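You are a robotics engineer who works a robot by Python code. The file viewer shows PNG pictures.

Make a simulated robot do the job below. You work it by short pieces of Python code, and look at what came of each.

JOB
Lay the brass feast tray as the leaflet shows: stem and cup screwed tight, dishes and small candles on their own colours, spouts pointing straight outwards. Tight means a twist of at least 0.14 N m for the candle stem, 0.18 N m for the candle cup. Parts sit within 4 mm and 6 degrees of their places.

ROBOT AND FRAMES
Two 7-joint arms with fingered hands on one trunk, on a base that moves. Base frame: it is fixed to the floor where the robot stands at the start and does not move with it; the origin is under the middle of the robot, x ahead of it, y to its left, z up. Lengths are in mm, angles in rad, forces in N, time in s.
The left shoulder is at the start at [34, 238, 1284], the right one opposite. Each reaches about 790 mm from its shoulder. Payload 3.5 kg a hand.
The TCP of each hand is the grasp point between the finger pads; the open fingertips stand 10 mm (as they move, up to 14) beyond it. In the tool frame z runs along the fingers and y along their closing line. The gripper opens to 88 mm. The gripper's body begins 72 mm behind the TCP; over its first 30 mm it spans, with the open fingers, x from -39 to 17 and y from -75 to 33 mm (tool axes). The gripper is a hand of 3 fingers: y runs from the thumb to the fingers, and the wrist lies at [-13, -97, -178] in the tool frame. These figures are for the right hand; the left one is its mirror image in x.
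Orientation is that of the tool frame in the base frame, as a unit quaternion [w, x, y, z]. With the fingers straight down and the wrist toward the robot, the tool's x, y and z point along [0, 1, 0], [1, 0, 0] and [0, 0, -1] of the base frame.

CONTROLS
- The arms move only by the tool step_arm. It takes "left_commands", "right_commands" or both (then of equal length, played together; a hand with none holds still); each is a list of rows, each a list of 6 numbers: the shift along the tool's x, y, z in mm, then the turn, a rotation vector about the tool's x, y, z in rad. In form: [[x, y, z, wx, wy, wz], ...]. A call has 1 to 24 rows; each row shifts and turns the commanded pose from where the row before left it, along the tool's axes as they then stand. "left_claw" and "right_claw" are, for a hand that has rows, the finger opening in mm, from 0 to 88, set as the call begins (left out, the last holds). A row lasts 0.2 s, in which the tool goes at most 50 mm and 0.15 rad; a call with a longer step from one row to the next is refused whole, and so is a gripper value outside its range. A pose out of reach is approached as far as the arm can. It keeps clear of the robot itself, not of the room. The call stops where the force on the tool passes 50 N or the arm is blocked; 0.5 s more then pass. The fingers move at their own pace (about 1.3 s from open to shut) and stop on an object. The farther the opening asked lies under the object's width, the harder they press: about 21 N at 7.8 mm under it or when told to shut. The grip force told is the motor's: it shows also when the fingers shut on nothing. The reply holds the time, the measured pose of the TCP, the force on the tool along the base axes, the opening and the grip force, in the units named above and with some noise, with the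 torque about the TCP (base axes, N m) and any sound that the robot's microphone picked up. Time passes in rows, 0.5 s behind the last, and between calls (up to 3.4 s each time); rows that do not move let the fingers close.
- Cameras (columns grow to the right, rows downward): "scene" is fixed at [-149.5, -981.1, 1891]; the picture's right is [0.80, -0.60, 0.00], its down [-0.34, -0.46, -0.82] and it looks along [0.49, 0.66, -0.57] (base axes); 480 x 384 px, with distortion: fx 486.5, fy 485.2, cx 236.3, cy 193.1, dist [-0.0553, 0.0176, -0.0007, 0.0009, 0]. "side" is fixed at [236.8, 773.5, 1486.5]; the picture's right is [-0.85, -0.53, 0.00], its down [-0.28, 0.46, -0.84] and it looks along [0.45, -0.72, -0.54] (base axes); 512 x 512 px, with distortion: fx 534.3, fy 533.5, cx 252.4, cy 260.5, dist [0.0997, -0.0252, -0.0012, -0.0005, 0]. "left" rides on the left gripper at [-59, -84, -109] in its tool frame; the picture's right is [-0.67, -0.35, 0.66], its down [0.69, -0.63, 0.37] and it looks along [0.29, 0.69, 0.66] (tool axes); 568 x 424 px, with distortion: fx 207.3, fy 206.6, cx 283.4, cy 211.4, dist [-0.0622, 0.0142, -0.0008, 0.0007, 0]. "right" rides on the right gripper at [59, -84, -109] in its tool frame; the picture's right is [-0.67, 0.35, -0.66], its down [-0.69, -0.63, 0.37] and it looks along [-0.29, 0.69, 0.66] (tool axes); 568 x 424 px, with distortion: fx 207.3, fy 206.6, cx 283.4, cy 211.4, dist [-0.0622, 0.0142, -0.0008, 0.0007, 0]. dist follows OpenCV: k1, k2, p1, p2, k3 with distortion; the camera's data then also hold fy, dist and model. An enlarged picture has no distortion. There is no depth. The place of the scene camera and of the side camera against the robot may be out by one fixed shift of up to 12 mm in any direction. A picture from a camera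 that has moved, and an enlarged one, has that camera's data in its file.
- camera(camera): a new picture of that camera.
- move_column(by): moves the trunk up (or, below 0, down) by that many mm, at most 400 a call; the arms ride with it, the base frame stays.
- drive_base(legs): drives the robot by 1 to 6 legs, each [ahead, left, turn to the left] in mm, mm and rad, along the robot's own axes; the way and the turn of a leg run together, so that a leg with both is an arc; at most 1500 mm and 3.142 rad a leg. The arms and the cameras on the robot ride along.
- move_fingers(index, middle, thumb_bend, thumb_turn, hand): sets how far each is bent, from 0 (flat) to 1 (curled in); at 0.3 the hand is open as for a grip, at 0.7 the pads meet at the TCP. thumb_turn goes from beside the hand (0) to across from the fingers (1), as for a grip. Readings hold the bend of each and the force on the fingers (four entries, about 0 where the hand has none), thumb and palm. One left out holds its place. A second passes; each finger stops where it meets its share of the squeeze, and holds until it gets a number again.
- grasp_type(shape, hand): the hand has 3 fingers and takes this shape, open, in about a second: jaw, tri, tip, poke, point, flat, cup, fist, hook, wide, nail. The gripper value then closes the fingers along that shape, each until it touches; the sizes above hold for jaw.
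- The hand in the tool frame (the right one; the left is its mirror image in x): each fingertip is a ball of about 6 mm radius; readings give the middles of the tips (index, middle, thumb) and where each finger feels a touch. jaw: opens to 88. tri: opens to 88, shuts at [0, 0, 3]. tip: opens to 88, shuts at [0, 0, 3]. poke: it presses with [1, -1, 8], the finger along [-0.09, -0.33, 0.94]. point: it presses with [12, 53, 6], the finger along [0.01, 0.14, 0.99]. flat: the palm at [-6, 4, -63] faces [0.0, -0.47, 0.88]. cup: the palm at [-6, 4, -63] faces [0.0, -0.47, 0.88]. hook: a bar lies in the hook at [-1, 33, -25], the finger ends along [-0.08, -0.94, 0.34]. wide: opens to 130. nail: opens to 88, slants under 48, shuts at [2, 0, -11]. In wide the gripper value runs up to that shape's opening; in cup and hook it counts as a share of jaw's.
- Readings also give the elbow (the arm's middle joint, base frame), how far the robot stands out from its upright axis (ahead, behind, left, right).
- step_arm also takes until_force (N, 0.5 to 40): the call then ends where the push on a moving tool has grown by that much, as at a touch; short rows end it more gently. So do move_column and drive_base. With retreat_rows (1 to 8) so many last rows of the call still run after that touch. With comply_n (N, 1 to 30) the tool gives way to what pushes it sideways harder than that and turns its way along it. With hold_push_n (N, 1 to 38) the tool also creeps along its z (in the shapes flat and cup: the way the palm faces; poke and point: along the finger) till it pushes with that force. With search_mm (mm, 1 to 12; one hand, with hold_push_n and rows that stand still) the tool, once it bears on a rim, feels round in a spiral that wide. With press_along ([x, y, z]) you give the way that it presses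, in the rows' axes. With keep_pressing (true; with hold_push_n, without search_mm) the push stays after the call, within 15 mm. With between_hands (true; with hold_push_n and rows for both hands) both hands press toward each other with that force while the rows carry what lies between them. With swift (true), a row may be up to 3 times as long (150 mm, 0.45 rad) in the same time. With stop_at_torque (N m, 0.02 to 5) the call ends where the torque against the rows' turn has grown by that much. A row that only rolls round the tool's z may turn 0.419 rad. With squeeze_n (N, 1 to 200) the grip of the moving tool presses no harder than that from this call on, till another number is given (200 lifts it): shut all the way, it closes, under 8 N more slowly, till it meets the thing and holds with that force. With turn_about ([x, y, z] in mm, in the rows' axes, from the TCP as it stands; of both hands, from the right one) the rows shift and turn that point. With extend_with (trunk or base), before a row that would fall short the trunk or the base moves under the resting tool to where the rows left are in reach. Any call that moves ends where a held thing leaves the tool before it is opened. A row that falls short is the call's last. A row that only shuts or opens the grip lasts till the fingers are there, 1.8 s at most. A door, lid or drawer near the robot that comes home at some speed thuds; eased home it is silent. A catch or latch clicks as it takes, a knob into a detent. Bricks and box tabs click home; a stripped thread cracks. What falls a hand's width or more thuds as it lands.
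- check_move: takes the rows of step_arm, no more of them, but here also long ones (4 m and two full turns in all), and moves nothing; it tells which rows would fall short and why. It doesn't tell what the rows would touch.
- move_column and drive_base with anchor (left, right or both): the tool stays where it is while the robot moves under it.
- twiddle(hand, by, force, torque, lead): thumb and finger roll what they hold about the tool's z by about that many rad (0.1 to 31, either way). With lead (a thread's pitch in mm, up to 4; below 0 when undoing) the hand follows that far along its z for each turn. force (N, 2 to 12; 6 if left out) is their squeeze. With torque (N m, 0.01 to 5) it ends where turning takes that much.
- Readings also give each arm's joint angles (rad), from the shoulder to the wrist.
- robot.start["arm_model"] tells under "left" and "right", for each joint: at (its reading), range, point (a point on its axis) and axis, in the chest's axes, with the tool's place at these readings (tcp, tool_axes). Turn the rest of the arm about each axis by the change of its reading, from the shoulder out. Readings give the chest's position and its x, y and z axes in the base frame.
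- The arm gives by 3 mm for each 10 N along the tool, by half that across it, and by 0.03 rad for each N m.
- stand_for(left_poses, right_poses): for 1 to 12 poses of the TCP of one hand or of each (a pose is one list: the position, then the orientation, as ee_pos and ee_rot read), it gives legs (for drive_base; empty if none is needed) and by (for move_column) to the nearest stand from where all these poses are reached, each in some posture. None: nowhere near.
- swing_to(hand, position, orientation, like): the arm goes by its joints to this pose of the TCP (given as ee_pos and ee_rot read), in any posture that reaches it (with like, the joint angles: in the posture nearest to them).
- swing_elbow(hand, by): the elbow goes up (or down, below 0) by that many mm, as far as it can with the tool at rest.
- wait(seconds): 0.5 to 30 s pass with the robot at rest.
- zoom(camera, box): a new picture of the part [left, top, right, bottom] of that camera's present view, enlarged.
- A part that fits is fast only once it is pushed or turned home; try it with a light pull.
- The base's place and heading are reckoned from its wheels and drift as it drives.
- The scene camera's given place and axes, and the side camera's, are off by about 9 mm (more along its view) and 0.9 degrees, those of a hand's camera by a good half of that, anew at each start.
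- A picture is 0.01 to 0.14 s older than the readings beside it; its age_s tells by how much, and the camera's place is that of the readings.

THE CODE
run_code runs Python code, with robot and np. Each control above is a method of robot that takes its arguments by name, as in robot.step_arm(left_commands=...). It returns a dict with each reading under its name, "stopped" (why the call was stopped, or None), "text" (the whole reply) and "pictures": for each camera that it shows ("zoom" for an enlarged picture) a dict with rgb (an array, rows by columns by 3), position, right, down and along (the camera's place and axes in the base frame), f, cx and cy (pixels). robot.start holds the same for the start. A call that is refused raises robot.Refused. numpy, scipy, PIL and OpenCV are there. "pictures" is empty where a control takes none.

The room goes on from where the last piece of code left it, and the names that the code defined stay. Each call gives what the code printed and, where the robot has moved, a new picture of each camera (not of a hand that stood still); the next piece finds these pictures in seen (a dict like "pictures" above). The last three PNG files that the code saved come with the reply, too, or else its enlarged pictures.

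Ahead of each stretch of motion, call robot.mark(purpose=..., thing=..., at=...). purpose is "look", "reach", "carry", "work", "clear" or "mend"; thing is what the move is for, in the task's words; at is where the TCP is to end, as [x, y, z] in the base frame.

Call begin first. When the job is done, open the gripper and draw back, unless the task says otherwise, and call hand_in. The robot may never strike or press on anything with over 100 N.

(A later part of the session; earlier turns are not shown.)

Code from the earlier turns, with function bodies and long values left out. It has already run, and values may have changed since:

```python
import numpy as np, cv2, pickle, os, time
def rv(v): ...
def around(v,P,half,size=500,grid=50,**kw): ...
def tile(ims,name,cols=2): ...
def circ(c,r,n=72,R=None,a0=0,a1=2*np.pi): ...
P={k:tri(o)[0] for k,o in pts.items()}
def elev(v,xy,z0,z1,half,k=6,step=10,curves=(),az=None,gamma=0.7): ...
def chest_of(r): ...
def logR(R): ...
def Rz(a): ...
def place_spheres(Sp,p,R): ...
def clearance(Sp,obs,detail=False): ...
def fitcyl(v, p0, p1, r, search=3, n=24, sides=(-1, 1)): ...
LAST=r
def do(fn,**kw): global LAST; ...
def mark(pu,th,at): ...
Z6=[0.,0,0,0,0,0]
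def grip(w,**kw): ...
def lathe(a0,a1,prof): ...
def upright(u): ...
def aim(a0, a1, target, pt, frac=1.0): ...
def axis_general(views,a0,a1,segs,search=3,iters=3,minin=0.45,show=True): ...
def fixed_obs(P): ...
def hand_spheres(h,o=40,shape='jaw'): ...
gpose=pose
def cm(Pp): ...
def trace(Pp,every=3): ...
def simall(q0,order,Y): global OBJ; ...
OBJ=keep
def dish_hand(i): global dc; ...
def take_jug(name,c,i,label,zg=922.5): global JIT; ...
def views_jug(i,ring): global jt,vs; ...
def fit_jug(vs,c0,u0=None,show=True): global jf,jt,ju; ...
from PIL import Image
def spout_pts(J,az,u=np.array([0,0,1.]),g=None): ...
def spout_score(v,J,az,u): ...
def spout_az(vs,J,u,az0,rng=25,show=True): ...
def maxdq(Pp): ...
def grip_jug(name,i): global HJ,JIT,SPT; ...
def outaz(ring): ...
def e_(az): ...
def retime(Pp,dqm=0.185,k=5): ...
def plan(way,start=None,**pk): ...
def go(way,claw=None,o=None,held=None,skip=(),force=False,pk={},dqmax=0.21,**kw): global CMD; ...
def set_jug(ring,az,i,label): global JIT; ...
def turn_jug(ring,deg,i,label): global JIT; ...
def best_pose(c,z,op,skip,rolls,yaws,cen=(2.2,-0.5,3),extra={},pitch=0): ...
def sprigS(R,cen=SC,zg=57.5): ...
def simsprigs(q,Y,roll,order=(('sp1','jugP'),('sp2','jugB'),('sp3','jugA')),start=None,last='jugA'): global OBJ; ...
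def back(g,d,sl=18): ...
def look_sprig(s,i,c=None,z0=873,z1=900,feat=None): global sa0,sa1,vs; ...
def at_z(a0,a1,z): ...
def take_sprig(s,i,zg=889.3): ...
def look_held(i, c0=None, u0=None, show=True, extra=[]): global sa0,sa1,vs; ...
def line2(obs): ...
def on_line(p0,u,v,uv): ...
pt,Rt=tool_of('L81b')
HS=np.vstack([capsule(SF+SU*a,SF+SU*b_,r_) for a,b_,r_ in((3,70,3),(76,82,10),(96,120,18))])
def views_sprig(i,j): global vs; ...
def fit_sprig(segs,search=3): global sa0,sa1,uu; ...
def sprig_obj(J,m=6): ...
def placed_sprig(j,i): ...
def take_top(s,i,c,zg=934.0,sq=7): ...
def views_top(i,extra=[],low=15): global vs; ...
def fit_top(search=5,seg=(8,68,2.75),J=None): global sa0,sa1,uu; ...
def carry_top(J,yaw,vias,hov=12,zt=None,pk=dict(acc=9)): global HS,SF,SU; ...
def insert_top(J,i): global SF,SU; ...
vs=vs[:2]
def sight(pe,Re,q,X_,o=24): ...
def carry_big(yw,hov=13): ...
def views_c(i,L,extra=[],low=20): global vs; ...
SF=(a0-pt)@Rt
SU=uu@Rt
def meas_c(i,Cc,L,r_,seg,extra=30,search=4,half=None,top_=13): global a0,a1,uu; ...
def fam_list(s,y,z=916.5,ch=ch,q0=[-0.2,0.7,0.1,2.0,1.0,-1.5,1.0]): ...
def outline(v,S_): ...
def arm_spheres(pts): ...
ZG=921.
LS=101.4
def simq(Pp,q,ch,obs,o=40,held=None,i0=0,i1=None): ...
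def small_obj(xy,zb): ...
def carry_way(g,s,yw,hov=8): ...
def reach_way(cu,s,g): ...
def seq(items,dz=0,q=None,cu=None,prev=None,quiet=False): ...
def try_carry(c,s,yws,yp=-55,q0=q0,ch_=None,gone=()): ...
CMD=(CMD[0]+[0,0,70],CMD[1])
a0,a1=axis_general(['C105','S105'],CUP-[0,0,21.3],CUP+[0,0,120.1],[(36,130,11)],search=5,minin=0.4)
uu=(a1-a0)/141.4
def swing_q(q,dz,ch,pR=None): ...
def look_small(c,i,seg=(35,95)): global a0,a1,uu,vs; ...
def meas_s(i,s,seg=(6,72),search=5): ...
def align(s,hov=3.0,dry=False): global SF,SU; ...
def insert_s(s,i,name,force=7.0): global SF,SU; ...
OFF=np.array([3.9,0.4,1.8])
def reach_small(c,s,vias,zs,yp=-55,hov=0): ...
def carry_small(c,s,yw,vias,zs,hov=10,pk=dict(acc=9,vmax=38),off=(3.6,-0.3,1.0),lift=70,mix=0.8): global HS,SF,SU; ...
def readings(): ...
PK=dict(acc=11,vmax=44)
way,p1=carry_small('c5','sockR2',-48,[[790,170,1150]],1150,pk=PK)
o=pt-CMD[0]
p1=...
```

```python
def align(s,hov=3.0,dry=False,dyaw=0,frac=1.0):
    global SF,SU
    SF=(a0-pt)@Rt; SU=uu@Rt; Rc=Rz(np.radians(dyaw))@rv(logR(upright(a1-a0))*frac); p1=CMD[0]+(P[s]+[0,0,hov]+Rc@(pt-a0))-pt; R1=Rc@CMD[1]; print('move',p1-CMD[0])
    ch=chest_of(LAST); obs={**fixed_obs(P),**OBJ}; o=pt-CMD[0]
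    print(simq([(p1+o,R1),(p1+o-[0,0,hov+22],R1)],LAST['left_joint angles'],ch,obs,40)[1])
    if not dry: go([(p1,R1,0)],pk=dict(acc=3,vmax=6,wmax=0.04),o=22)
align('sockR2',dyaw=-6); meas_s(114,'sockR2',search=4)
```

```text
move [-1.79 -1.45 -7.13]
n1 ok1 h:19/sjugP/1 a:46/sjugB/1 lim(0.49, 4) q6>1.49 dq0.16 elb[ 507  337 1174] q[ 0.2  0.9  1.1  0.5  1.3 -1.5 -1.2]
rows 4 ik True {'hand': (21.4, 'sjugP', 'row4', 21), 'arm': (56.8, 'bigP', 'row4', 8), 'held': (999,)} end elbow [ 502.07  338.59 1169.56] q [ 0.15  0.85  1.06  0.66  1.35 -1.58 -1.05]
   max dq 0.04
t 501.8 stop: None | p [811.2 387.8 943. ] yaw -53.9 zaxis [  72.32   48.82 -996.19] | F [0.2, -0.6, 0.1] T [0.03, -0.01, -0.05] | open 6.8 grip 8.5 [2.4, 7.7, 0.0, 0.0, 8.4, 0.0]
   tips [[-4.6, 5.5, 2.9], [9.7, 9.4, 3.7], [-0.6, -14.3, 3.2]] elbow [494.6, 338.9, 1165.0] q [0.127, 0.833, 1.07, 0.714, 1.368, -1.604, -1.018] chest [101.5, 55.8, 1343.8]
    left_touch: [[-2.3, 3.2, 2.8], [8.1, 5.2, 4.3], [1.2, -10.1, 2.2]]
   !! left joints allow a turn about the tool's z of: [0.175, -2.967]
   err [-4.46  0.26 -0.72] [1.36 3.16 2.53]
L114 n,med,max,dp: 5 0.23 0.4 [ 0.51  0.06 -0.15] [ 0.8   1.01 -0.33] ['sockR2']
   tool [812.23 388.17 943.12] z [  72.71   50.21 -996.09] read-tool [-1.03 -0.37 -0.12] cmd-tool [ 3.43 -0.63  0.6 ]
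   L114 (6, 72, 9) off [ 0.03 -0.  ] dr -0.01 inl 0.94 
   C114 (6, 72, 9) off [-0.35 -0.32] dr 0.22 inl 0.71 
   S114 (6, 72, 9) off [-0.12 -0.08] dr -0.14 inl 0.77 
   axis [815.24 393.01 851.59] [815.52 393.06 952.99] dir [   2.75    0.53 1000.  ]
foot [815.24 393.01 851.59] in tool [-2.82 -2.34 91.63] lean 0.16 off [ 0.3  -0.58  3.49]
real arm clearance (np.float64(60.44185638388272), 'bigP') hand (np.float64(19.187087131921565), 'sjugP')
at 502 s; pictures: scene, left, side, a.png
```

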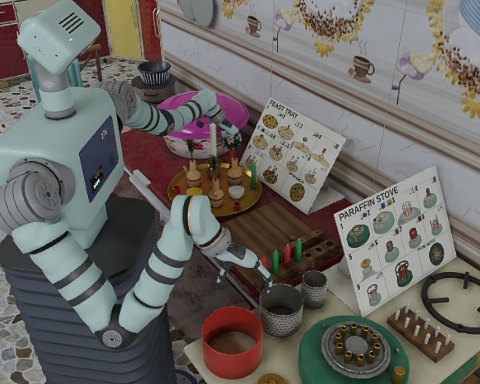

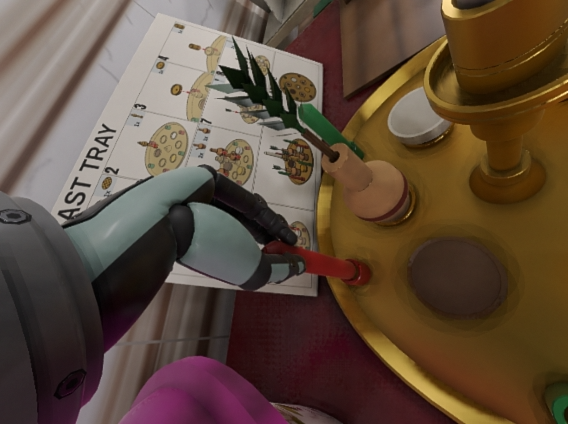

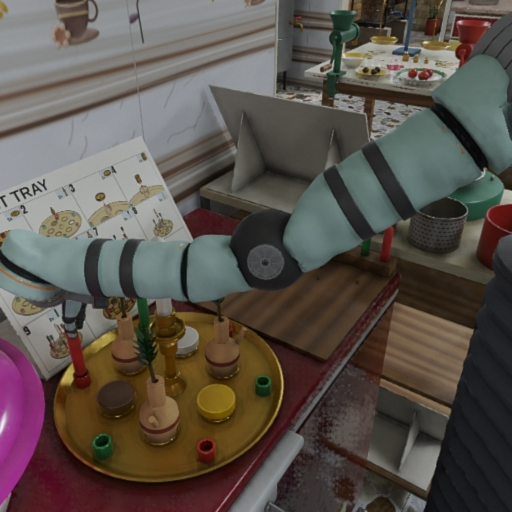

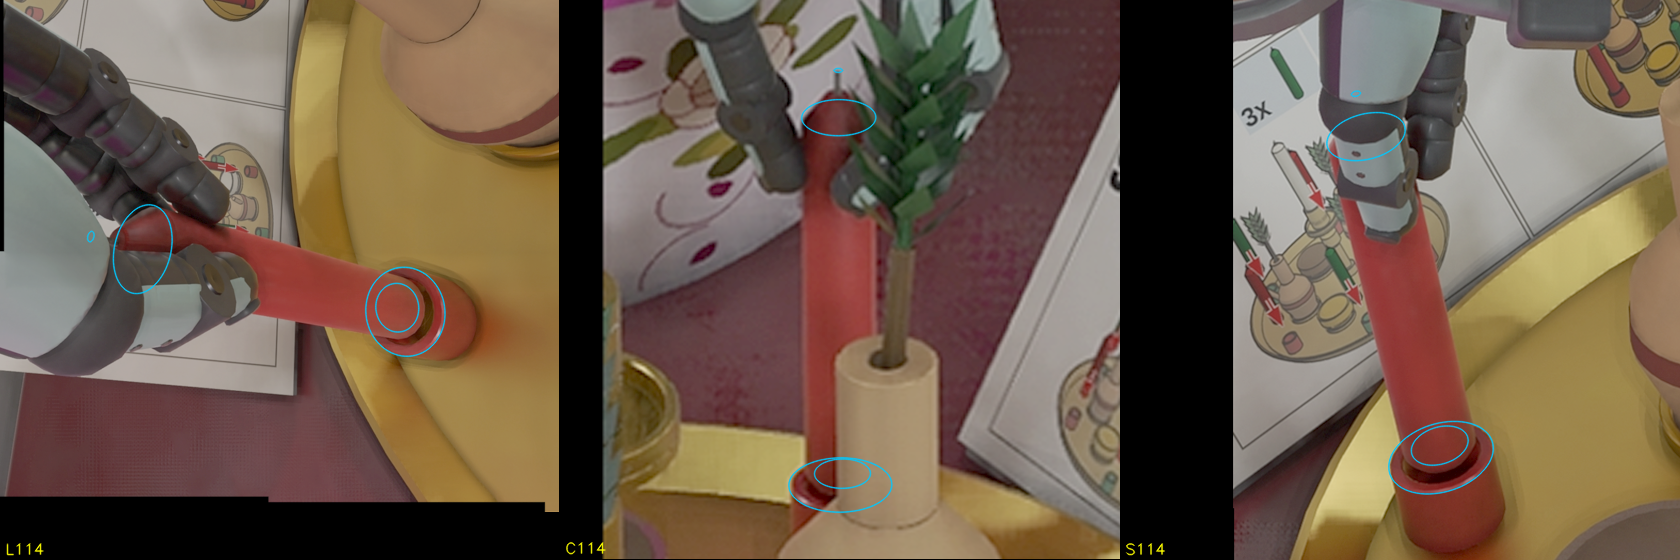

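```python
insert_s('sockR2',115,'small red candle')
```

```text
t 506.0 stop: stopped in row 18 (left hand): the force on the tool changed by as much as was asked; the commanded pose now lies on the row's line, as far along as the tool got | p [812.3 388.7 918.9] yaw -53.7 zaxis [  76.09   50.17 -995.84] | F [-0.4, 0.9, 2.4] T [0.0, -0.05, -0.02] | open 7.4 grip 12.2 [3.7, 10.6, 0.0, 0.0, 11.7, 0.0]
   tips [[-5.0, 5.8, 3.3], [9.9, 10.2, 3.5], [0.0, -12.4, 2.1]] elbow [506.9, 338.7, 1174.4] q [0.168, 0.871, 1.059, 0.536, 1.337, -1.497, -1.161] chest [101.8, 54.4, 1343.6]
    left_touch: [[-1.0, 3.5, 2.2], [8.8, 6.8, 3.7], [1.1, -9.2, 1.9]]
   !! left joints allow a turn about the tool's z of: [0.0, -2.967]
   !! stopped in row 18 (left hand): the force on the tool changed by as much as was asked; the commanded pose now lies on the row's line, as far along as the tool got
   err [-3.04  0.58  7.67] [ 2.53 -0.74  5.01]
L115 n,med,max,dp: 6 0.06 0.2 [0.34 0.74 0.41] [-0.8   1.07 -1.85] ['sockR2']
   tool [813.31 389.41 919.41] z [  74.69   49.98 -995.95] read-tool [-1.01 -0.71 -0.51] cmd-tool [ 2.03 -1.29  0.21]
   L115 (28, 72, 9) off [0.   0.03] dr 0.02 inl 0.94 
   C115 (28, 72, 9) off [-0.15 -0.14] dr 0.27 inl 0.62 
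   S115 (28, 72, 9) off [ 0.03 -0.09] dr -0.15 inl 0.75 
   axis [815.55 393.43 827.91] [817.98 394.07 929.28] dir [ 24.01   6.27 999.69]
foot [815.55 393.43 827.91] in tool [-4.05 -2.27 91.5 ] lean 1.42 off [  0.6   -0.16 -20.19]
real arm clearance (np.float64(49.04965284628915), 'sjugB') hand (np.float64(20.742199839054265), 'sjugP')
at 506 s; pictures: scene, left, side, a.png
```

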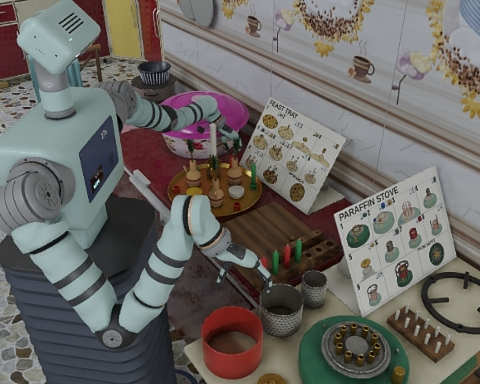

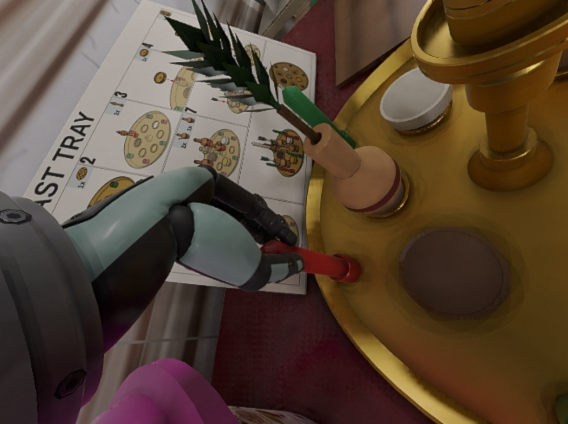

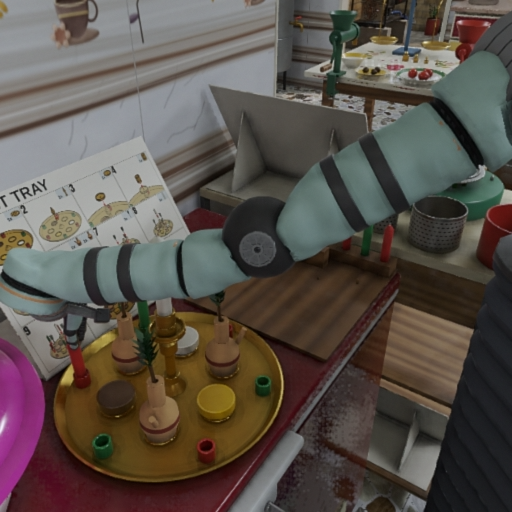

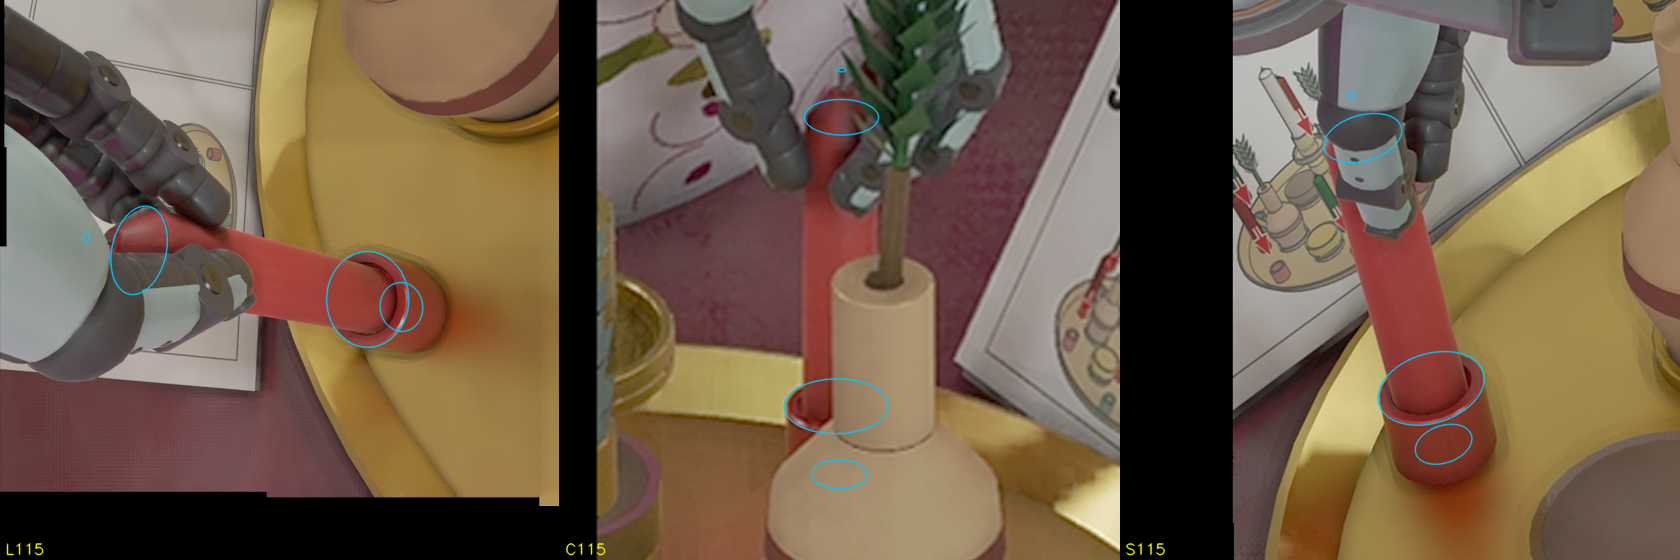

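```python
CEN=(1.6,-2.4,3)
def reach_small(c,s,vias,zs,yp=-55,hov=0,op=42,pk={}):
    OBJ['p'+s]=small_obj(P[s],827.6)
    g=gpose(P[c],ZG,yp,CEN); gg=(g[0]+OFF,g[1])
    way=[(np.r_[CMD[0][:2],zs],CMD[1],(min(50,zs-CMD[0][2]-48),45))]+[(np.array(v,float),None,80) for v in vias]+[(gg[0]+[0,0,72],gg[1],(60,30)),(gg[0]+[0,0,hov],gg[1],0)]
    Pp=plan(way,**pk); ch=chest_of(LAST); o2={**fixed_obs(P),**OBJ}; o3={k:v for k,v in o2.items() if k not in(c,'p'+s)}
    q,t=simq([(p-OFF*0.8,R) for p,R in Pp],LAST['left_joint angles'],ch,o3,op); print(t,'maxdq %.2f'%maxdq(Pp))
    H=hand_spheres('left',op); print('   to the two candles',[int(clearance(place_spheres(H,p-OFF,R),{k:o2[k] for k in(c,'p'+s)},True)[0]) for p,R in Pp])
    print('   to the rest',[int(clearance(place_spheres(H,p-OFF,R),o3,True)[0]) for p,R in Pp]); cm(Pp)
    print([tuple(int(x) for x in p[0]) for p in Pp]); return way,gg,q
PR=dict(acc=14,vmax=46)
way,gg,q=reach_small('c4','sockR2',[[775,190,1120]],1125,pk=PR)
try_carry('c4','sockG3',(-55,-45,-35),q0=q,ch_=chest_of(LAST))
```

```text
n23 ok1 h:17/c3/23 a:47/sjugB/0 lim(0.49, 4) q6>1.29 dq0.17 elb[ 427  118 1082] q[ 0.4  0.1 -0.   1.4  0.6 -1.3  0.3] maxdq 0.18
   to the two candles [8, 8, 14, 37, 78, 121, 160, 174, 188, 210, 236, 264, 293, 280, 238, 196, 154, 113, 76, 48, 28, 11, 8, 8]
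   to the rest [18, 18, 18, 20, 27, 47, 76, 81, 68, 72, 93, 114, 122, 138, 162, 189, 170, 134, 100, 70, 35, 19, 16, 16]
every row is in reach
[(815, 388, 919), (815, 388, 928), (815, 388, 951), (815, 388, 986), (815, 388, 1029), (815, 388, 1074), (812, 374, 1114), (804, 333, 1123), (795, 290, 1122), (786, 247, 1121), (776, 204, 1116), (765, 162, 1108), (754, 121, 1097), (742, 81, 1084), (729, 40, 1071), (717, 0, 1058), (705, -39, 1045), (693, -80, 1032), (681, -120, 1019), (669, -159, 1003), (661, -184, 977), (661, -186, 950), (661, -186, 932), (661, -186, 925)]
sockG3 -55 n27 ok1 h:25/bigP/15 a:68/sjugB/27 c:12/sjugA/12 lim(0.3, 4) q6>1.49 dq0.18 elb[ 444  348 1125] q[ 0.   0.7  1.6  0.9  1.3 -2.1 -1. ]
sockG3 -45 n27 ok1 h:23/bigP/15 a:66/sjugB/27 c:12/sjugA/12 lim(0.27, 4) q6>1.49 dq0.17 elb[ 434  334 1110] q[ 0.   0.6  1.6  1.   1.3 -2.  -0.9]
sockG3 -35 n27 ok1 h:22/bigP/15 a:64/sjugB/27 c:12/sjugA/12 lim(0.24, 4) q6>1.49 dq0.17 elb[ 425  319 1097] q[ 0.   0.5  1.6  1.2  1.2 -1.9 -0.8]
at 506 s; pictures: scene, side
```

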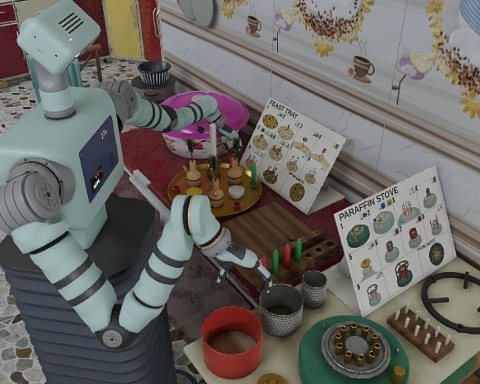

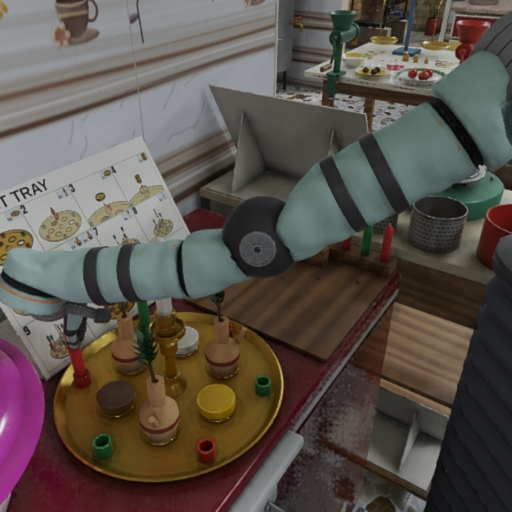

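```python
way[0]=(way[0][0]+[3,8,0],way[0][1],way[0][2]); assert len(plan(way,**PR))<=25
mark('clear','small red candle',CMD[0]+[0,0,60]); grip(42)
mark('reach','small green candle',gg[0]); r=go(way,skip=('c4','psockR2'),o=42,pk=PR)
look_small('c4',116,seg=(32,80))
```

```text
t 507.6 stop: None | p [812.4 390.  916.8] yaw -53.9 zaxis [  71.7    50.71 -996.14] | F [-0.7, 0.5, -0.2] T [0.03, -0.02, 0.03] | open 40.6 grip 0.1 [0.1, 0.0, 0.0, 0.0, 0.0, 0.0]
   tips [[-4.3, 26.1, 3.3], [10.4, 27.6, 3.4], [0.3, -28.2, 2.1]] elbow [506.9, 338.7, 1174.4] q [0.168, 0.871, 1.059, 0.532, 1.337, -1.496, -1.162] chest [101.2, 55.6, 1342.5]
    left_mean force: [0.0, -0.17, 1.16]
   !! left joints allow a turn about the tool's z of: [0.0, -2.967]
rows 23 ik True {'hand': (19.3, 'c3', 'row23', 15), 'arm': (49.3, 'sjugB', 'row0', 6), 'held': (999,)} end elbow [ 429.27  117.45 1082.31] q [ 0.42  0.15 -0.02  1.35  0.59 -1.3   0.27]
   max dq 0.18
t 513.2 stop: None | p [ 658.5 -186.4  923. ] yaw -55.0 zaxis [   3.21    3.11 -999.99] | F [0.2, 0.2, -0.2] T [-0.02, 0.01, -0.01] | open 40.6 grip 0.0 [0.0, 0.0, 0.2, 0.0, 0.0, 0.0]
   tips [[-5.2, 27.0, 2.9], [10.4, 27.6, 3.4], [0.3, -28.2, 2.1]] elbow [438.3, 131.0, 1084.8] q [0.403, 0.213, -0.105, 1.377, 0.62, -1.281, 0.347] chest [100.6, 53.6, 1343.1]
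   !! left joints allow a turn about the tool's z of: [1.396, -1.92]
   err [-2.57  0.18 -2.8 ] [ 3.11 -3.21  0.39]
   (no features) tool [ 658.51 -186.21  923.28] cmd-tool [ 2.56 -0.37  2.52]
   L116 (32, 80, 9) off [ 0.01 -0.03] dr -0.06 inl 0.85 
   C116 (32, 80, 9) off [-0.01 -0.03] dr 0.02 inl 0.71 
   axis [ 656.66 -183.96  831.6 ] [ 656.69 -183.92  933.  ] dir [   0.31    0.39 1000.  ]
axis at grip height in tool [-0.19 -2.92  2.28] foot in tool [-0.64 -2.87 91.68] lean 0.03
at 513 s; pictures: scene, left, side, a.png
```

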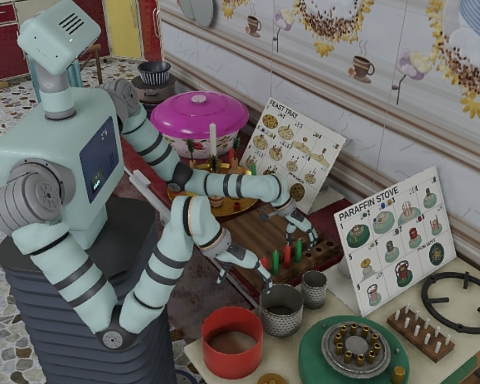

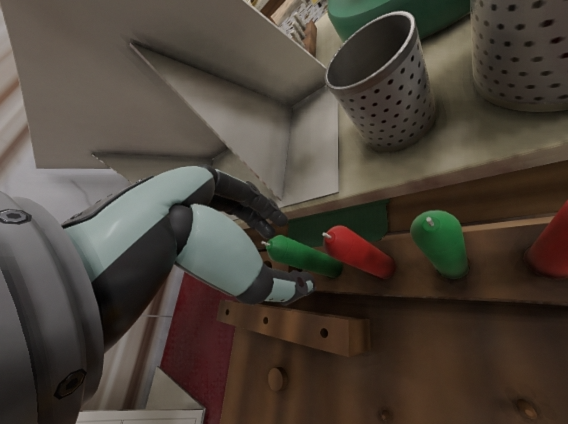

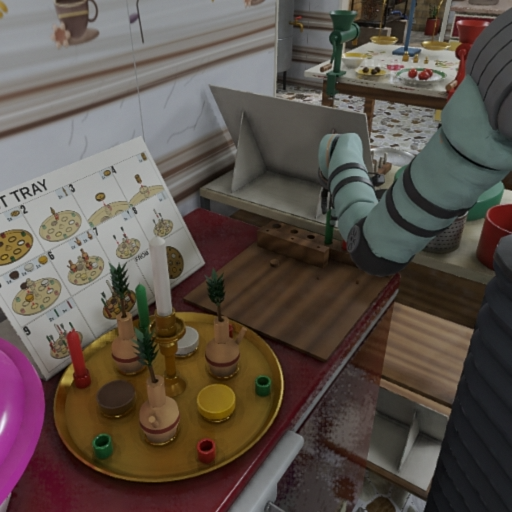

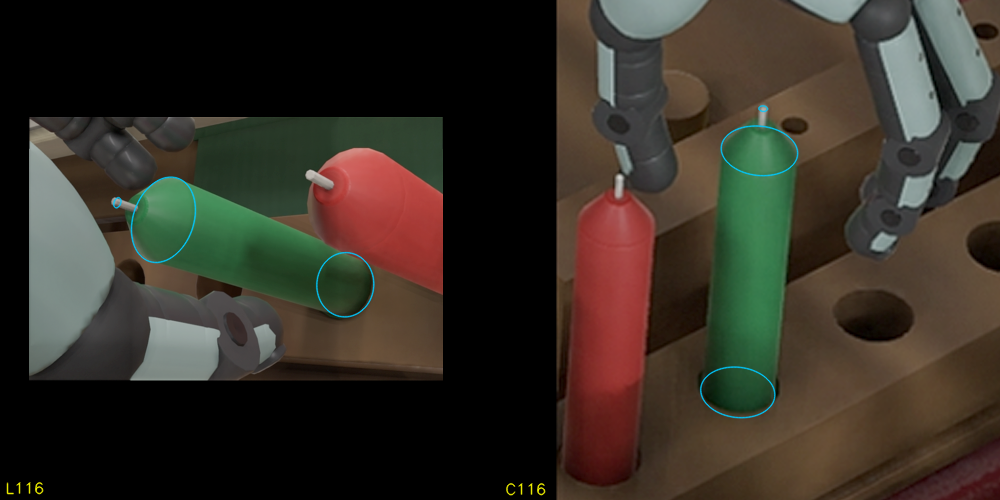

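```python
def close_small(c,i,tgt=(1.0,-2.7)):
    global CMD
    e=((at_z(a0,a1,ZG)-pt)@Rt)[:2]-np.array(tgt); print('trim',e)
    if np.linalg.norm(e)<0.8: e=e*0
    r=do('step_arm',left_commands=[[float(e[0]),float(e[1]),0,0,0,0],Z6,Z6,Z6,Z6,Z6,Z6],left_claw=0,squeeze_n=12); CMD=(CMD[0]+CMD[1]@np.r_[e,0],CMD[1])
    look_small(c,i,seg=(32,72))
close_small('c4',117)
SF_AIR=np.array([-1.8,-2.6]); SU_AIR=np.array([0.062,0.005,-1.0]); SU_AIR/=np.linalg.norm(SU_AIR)
for yw in (-50,-40): way,p1=carry_small('c4','sockG3',yw,[[640,170,1150],[632,400,1150]],1140,pk=PK,mix=0.6)
```

```text
trim [-1.19 -0.22]
t 515.1 stop: None | p [ 656.5 -186.8  922.9] yaw -54.8 zaxis [   3.21    3.12 -999.99] | F [-0.8, 0.2, -0.3] T [-0.02, 0.03, -0.02] | open 9.0 grip 8.6 [7.0, 5.4, 0.0, 0.0, 10.6, 0.1]
   tips [[-4.6, 9.1, 3.0], [9.6, 9.2, 4.0], [-0.9, -13.8, 2.3]] elbow [437.3, 131.8, 1082.6] q [0.4, 0.211, -0.106, 1.381, 0.616, -1.283, 0.351] chest [100.8, 53.7, 1343.1]
    left_mean force: [0.29, -0.15, 0.04]
    left_touch: [[-2.9, 6.1, 3.4], [7.0, 6.6, 4.1], [1.1, -9.6, 2.7]]
   !! left joints allow a turn about the tool's z of: [1.396, -1.92]
   (no features) tool [ 656.76 -186.45  923.03] cmd-tool [ 3.21 -0.64  2.77]
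   L117 (32, 72, 9) off [0.01 0.01] dr -0.04 inl 0.79 
   C117 (32, 72, 9) off [0.   0.01] dr -0.00 inl 0.73 
   axis [ 657.49 -183.35  831.6 ] [ 657.41 -183.78  933.  ] dir [ -0.8   -4.32 999.99]
axis at grip height in tool [ 2.09 -1.84  2.04] foot in tool [ 1.97 -2.14 91.44] lean 0.25
n26 ok1 h:18/c3/0 a:80/sjugB/26 c:25/sjugB/18 lim(0.24, 4) q6>1.28 dq0.20 elb[ 430  341 1112] q[-0.   0.6  1.6  1.1  1.4 -2.1 -0.8] maxdq 0.20
n22 ok1 h:36/sjugB/20 a:80/sjugB/22 lim(0.24, 4) q6>1.65 dq0.20 elb[ 430  341 1112] q[-0.   0.6  1.6  1.1  1.4 -2.1 -0.8]
  seated: n1 ok1 h:33/sjugB/0 a:68/sjugB/1 lim(0.73, 6) q6>2.00 dq0.14 elb[ 428  339 1111] q[-0.   0.6  1.6  1.   1.3 -2.  -1. ]
  sight [74, 48] [34, 18]
every row is in reach
[(659, -187, 925), (659, -187, 933), (659, -187, 952), (659, -183, 980), (658, -156, 1008), (656, -117, 1025), (653, -78, 1042), (651, -38, 1059), (649, 0, 1076), (647, 39, 1093), (645, 78, 1110), (642, 118, 1126), (640, 158, 1139), (639, 200, 1146), (637, 243, 1149), (635, 286, 1149), (634, 328, 1149), (637, 371, 1149), (648, 412, 1147), (673, 444, 1140), (689, 462, 1106), (691, 464, 1063), (691, 464, 1024), (691, 464, 993), (691, 464, 971), (691, 464, 956), (691, 464, 950)]
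n26 ok1 h:18/c3/0 a:78/sjugB/26 c:25/sjugB/18 lim(0.21, 4) q6>1.28 dq0.19 elb[ 422  326 1100] q[ 0.   0.5  1.6  1.2  1.3 -2.  -0.7] maxdq 0.19
n22 ok1 h:37/bigP/12 a:78/sjugB/22 lim(0.21, 4) q6>1.65 dq0.19 elb[ 422  326 1100] q[ 0.   0.5  1.6  1.2  1.3 -2.  -0.7]
  seated: n1 ok1 h:36/sjugB/1 a:66/sjugB/1 lim(0.82, 6) q6>1.92 dq0.13 elb[ 419  324 1097] q[ 0.   0.5  1.6  1.1  1.3 -1.9 -0.9]
  sight [76, 48] [37, 17]
every row is in reach
[(659, -187, 925), (659, -187, 933), (659, -187, 952), (659, -183, 980), (658, -156, 1008), (656, -117, 1025), (653, -78, 1042), (651, -39, 1059), (649, 0, 1076), (647, 39, 1093), (645, 78, 1110), (642, 117, 1126), (640, 158, 1139), (639, 200, 1146), (637, 243, 1149), (635, 285, 1150), (634, 328, 1149), (636, 371, 1149), (648, 412, 1147), (673, 445, 1140), (689, 462, 1106), (691, 464, 1063), (691, 464, 1024), (691, 464, 993), (691, 464, 970), (691, 464, 956), (691, 464, 950)]
at 515 s; pictures: scene, left, side, a.png
```

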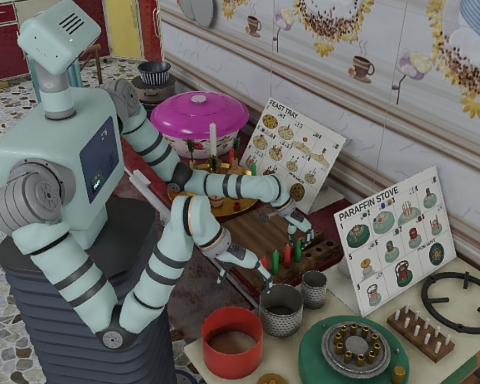

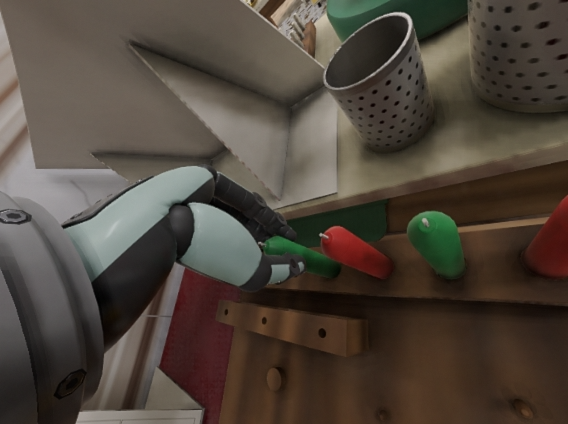

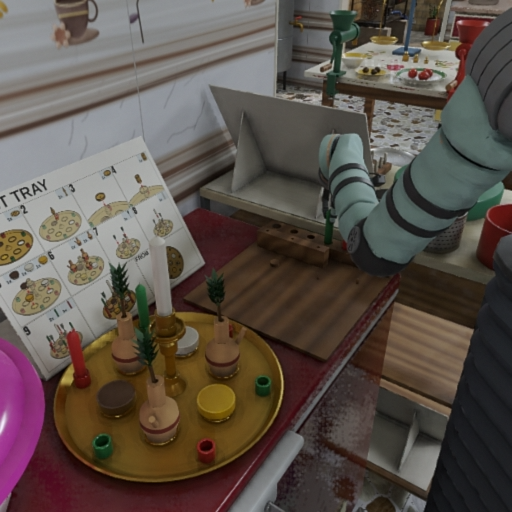

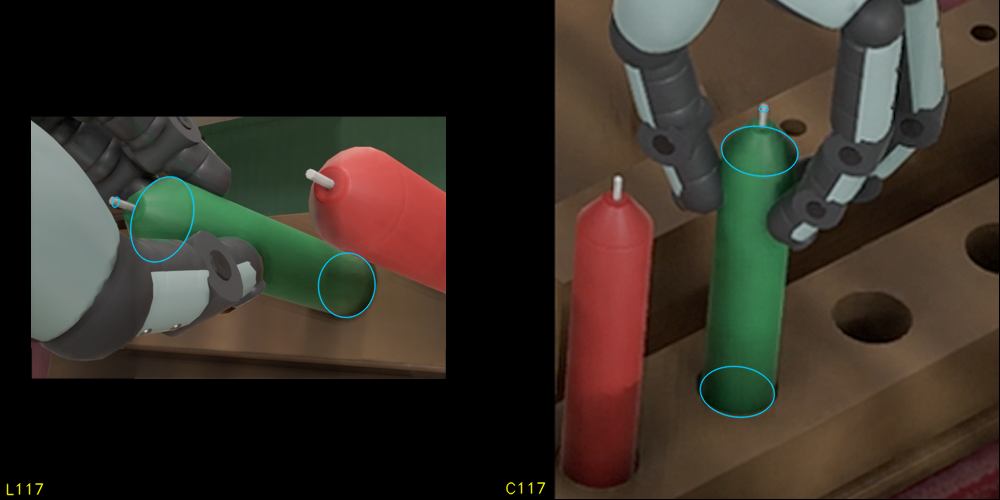

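```python
PK=dict(acc=13,vmax=48)
way,p1=carry_small('c4','sockG3',-48,[[642,170,1150],[636,395,1150]],1140,pk=PK,mix=0.6)
n=len(plan(way,**PK))-1; print(n)
if n<=24:
    OBJ.pop('c4'); mark('carry','small green candle',p1-[0,0,31]); r=go(way,held=HS,skip=('cblock',),pk=PK,o=22)
    meas_s(118,'sockG3',search=6)
```

```text
n25 ok1 h:18/c3/0 a:80/sjugB/25 c:25/sjugB/17 lim(0.24, 4) q6>1.28 dq0.18 elb[ 428  338 1110] q[ 0.   0.6  1.6  1.1  1.4 -2.1 -0.8] maxdq 0.18
n21 ok1 h:37/sjugB/21 a:80/sjugB/21 lim(0.24, 4) q6>1.67 dq0.18 elb[ 428  338 1110] q[ 0.   0.6  1.6  1.1  1.4 -2.1 -0.8]
  seated: n1 ok1 h:34/sjugB/0 a:68/sjugB/1 lim(0.75, 6) q6>1.99 dq0.14 elb[ 426  336 1108] q[-0.   0.6  1.6  1.   1.3 -2.  -1. ]
  sight [74, 48] [35, 17]
every row is in reach
[(659, -187, 925), (659, -187, 934), (659, -187, 954), (659, -180, 983), (658, -149, 1010), (656, -110, 1028), (654, -69, 1046), (651, -28, 1064), (649, 12, 1081), (647, 53, 1099), (645, 94, 1117), (643, 136, 1132), (642, 179, 1142), (640, 223, 1148), (639, 267, 1149), (638, 312, 1149), (640, 356, 1149), (649, 399, 1147), (667, 435, 1139), (686, 458, 1114), (691, 464, 1071), (691, 464, 1030), (691, 464, 996), (691, 464, 972), (691, 464, 957), (691, 464, 950)]
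25
at 515 s; pictures: scene, side
```

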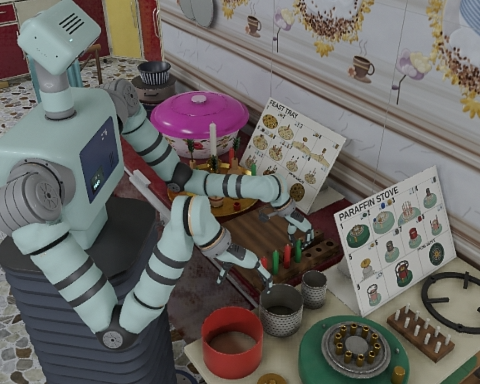

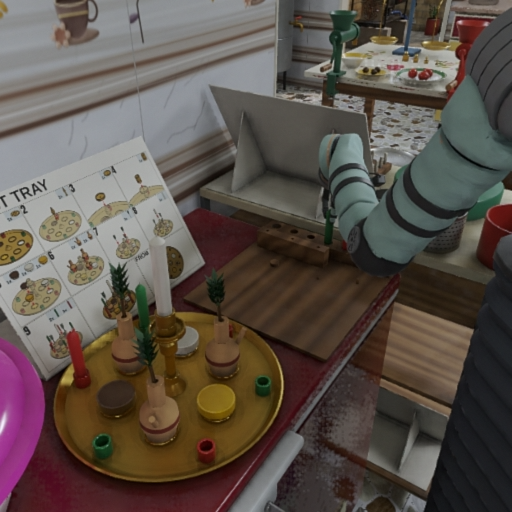

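```python
for PK,hv in ((dict(acc=14,vmax=48),14),(dict(acc=15,vmax=49),18),(dict(acc=16,vmax=49),25)):
    import io,contextlib
    buf=io.StringIO()
    with contextlib.redirect_stdout(buf): way,p1=carry_small('c4','sockG3',-48,[[645,170,1150],[640,390,1150]],1140,pk=PK,mix=0.6,hov=hv)
    n=len(plan(way,**PK))-1
    if n<=24: break
print(PK,hv,n,buf.getvalue())
if n<=24:
    OBJ.pop('c4'); mark('carry','small green candle',p1-[0,0,21+hv]); r=go(way,held=HS,skip=('cblock',),pk=PK,o=22)
    meas_s(118,'sockG3',search=6)
```

```text
{'acc': 14, 'vmax': 48} 14 24 n24 ok1 h:18/c3/0 a:82/sjugB/24 c:23/sjugB/17 lim(0.25, 4) q6>1.28 dq0.18 elb[ 428  339 1110] q[-0.   0.6  1.6  1.2  1.4 -2.1 -0.8] maxdq 0.18
n20 ok1 h:33/bigP/11 a:82/sjugB/20 lim(0.25, 4) q6>1.70 dq0.18 elb[ 428  339 1110] q[-0.   0.6  1.6  1.2  1.4 -2.1 -0.8]
  seated: n1 ok1 h:34/sjugB/0 a:68/sjugB/1 lim(0.73, 6) q6>1.99 dq0.16 elb[ 426  336 1108] q[-0.   0.6  1.6  1.   1.3 -2.  -1. ]
  sight [77, 51] [38, 20]
every row is in reach
[(659, -187, 925), (659, -187, 935), (659, -187, 957), (659, -176, 989), (658, -141, 1014), (656, -100, 1033), (654, -58, 1051), (652, -16, 1069), (651, 25, 1087), (649, 67, 1105), (647, 109, 1123), (645, 152, 1136), (644, 197, 1145), (643, 243, 1149), (642, 288, 1149), (642, 334, 1149), (648, 379, 1148), (662, 419, 1143), (681, 449, 1128), (690, 464, 1088), (691, 464, 1043), (691, 464, 1006), (691, 464, 978), (691, 464, 961), (691, 464, 954)]

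rows 24 ik True {'hand': (18.1, 'c3', 'row0', 14), 'arm': (81.7, 'sjugB', 'row24', 7), 'held': (15.0, 'sockG3', 'row24', 0)} end elbow [ 427.97  338.5  1110.01] q [-0.    0.59  1.56  1.16  1.4  -2.12 -0.8 ]
   max dq 0.18
t 520.4 stop: None | p [686.2 465.7 950.7] yaw -47.9 zaxis [  34.46   21.83 -999.17] | F [0.6, 0.1, 0.1] T [0.05, 0.01, 0.01] | open 8.2 grip 8.2 [2.9, 7.2, 0.1, 0.0, 8.1, 0.1]
   tips [[-5.1, 6.0, 3.3], [9.0, 10.3, 4.0], [-0.6, -13.9, 2.1]] elbow [414.1, 345.6, 1108.4] q [-0.059, 0.576, 1.499, 1.18, 1.464, -2.077, -0.784] chest [100.6, 55.9, 1343.5]
    left_touch: [[-1.4, 3.7, 3.6], [7.9, 7.4, 3.7], [1.2, -10.2, 2.9]]
   !! left joints allow a turn about the tool's z of: [1.047, -3.84]
   err [-4.99  0.98 -3.79] [-0.22 -3.6   1.47]
L118 n,med,max,dp: 8 0.12 0.3 [0.52 0.39 0.97] [-0.12 -0.4   0.39] ['sockG3', 'sockR3', 'sockG2', 'sockR1']
   tool [687.31 465.81 952.42] z [  34.33   22.3  -999.16] read-tool [-1.11 -0.11 -1.72] cmd-tool [ 3.88 -1.09  2.07]
   L118 (6, 72, 9) off [-0.01 -0.01] dr -0.03 inl 0.94 
   C118 (6, 72, 9) off [-1.72  0.29] dr -0.24 inl 0.42 
   S118 (6, 72, 9) off [-0.01  0.01] dr 0.01 inl 0.96 
   axis [687.09 470.76 861.08] [690.02 470.69 962.43] dir [ 28.89  -0.74 999.58]
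foot [687.09 470.76 861.08] in tool [-0.53 -4.42 91.37] lean 1.66 off [-1.49  2.13 12.98]
real arm clearance (np.float64(88.90814796963853), 'sjugB') hand (np.float64(34.36226500344735), 'sjugB')
at 520 s; pictures: scene, left, side, a.png
```

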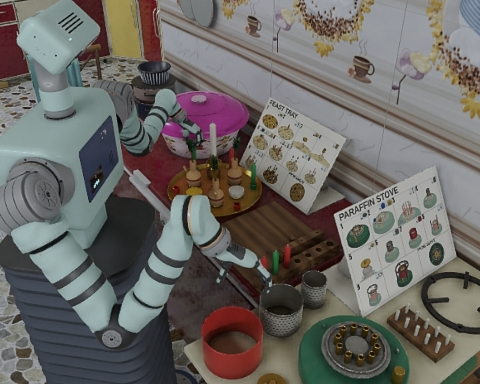

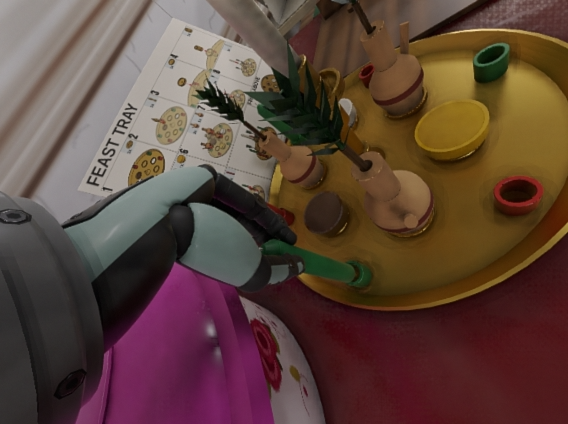

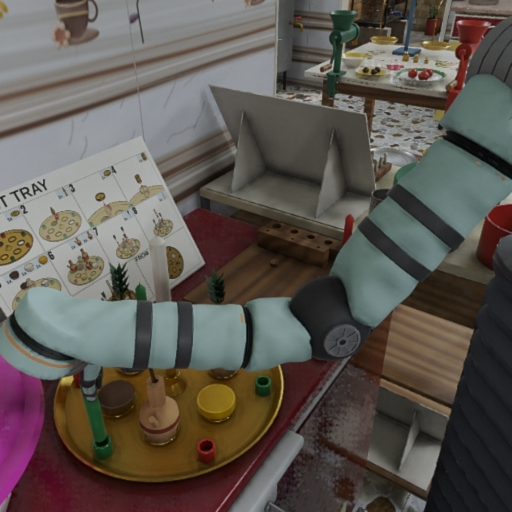

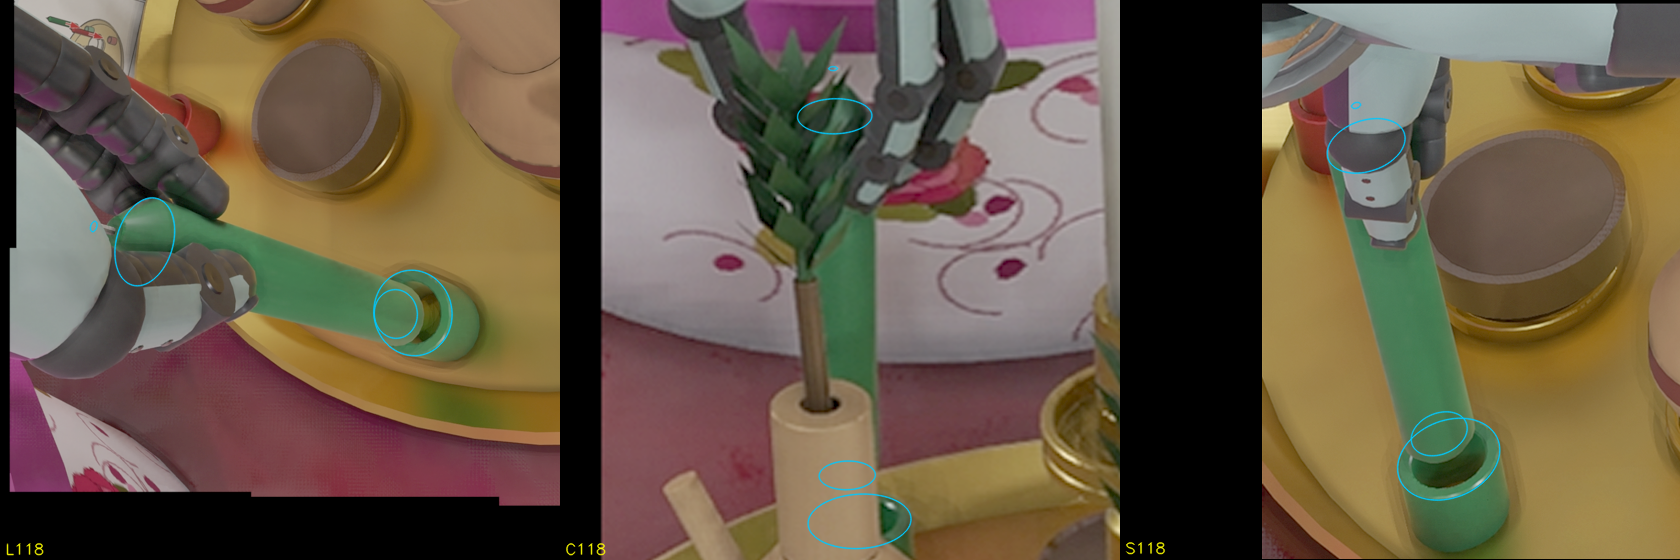

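```python
for sd in ((1,),(-1,)): print(sd,fitcyl('C118',a0+uu*10,a0+uu*70,9,3,sides=sd))
def refit(segs,s,search=3):
    global a0,a1,uu
    a0,a1=axis_general(vs,a0,a1,segs,search=search,minin=0.4); uu=(a1-a0)/LS
    print('foot',a0,'in tool',(a0-pt)@Rt,'grip in tool',(a0+uu*88-pt)@Rt,'lean %.2f'%np.degrees(np.arccos(uu[2])),'off',a0-P[s])
    cv=lathe(a0,a1,[(9,2),(9,LS),(1,LS+14)])+[circ(P[s],12.85)]
    tile([around(v,a0+uu*LS*0.5,LS*0.68,size=560,grid=0,gamma=0.6,curves=cv) for v in vs],'a',3)
```

```text
(1,) {'q0': array([685.73, 471.72, 871.12]), 'q1': array([689.17, 470.68, 931.05]), 'e': array([ 0.86, -0.5 , -0.03]), 'C': array([-127.58, -975.47, 1879.21]), 'dr': np.float64(6.3558132865753905e-09), 'inl': np.float64(0.75), 'off': array([-1.91,  0.06]), 'view': 'C118', 'mmpx': np.float64(0.6558975131147731)}
(-1,) {'q0': array([687.58, 470.64, 871.07]), 'q1': array([686.24, 472.39, 931.13]), 'e': array([ 0.86, -0.5 , -0.03]), 'C': array([-127.58, -975.47, 1879.21]), 'dr': np.float64(-6.540369758625809e-10), 'inl': np.float64(0.5833333333333334), 'off': array([ 0.22, -3.34]), 'view': 'C118', 'mmpx': np.float64(0.6558975131147731)}
at 520 s; pictures: none, as the robot has not moved
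```

```python
refit({'L118':[(6,72,9)],'S118':[(6,72,9)],'C118':[(12,64,9,(1,))]},'sockG3')
Image.fromarray(elev('C118',a0,845,945,22,k=9,step=10,gamma=0.8,curves=[np.array([a0+uu*h+9*np.array([0.86,-0.5,0]) for h in (2,100)])])).save('b.png')
```

```text
L118 (6, 72, 9) off [0.03 0.  ] dr -0.03 inl 0.96 
   C118 (12, 64, 9, (1,)) off [-1.88 -0.09] dr -0.00 inl 0.75 
   S118 (6, 72, 9) off [-0.03 -0.01] dr 0.02 inl 1.00 
   axis [686.92 470.81 861.08] [690.16 470.66 962.43] dir [ 31.91  -1.53 999.49]
foot [686.92 470.81 861.08] in tool [-0.63 -4.57 91.36] grip in tool [ 4.91 -2.01  3.57] lean 1.83 off [-1.66  2.18 12.98]
at 520 s; pictures: a.png, b.png
```

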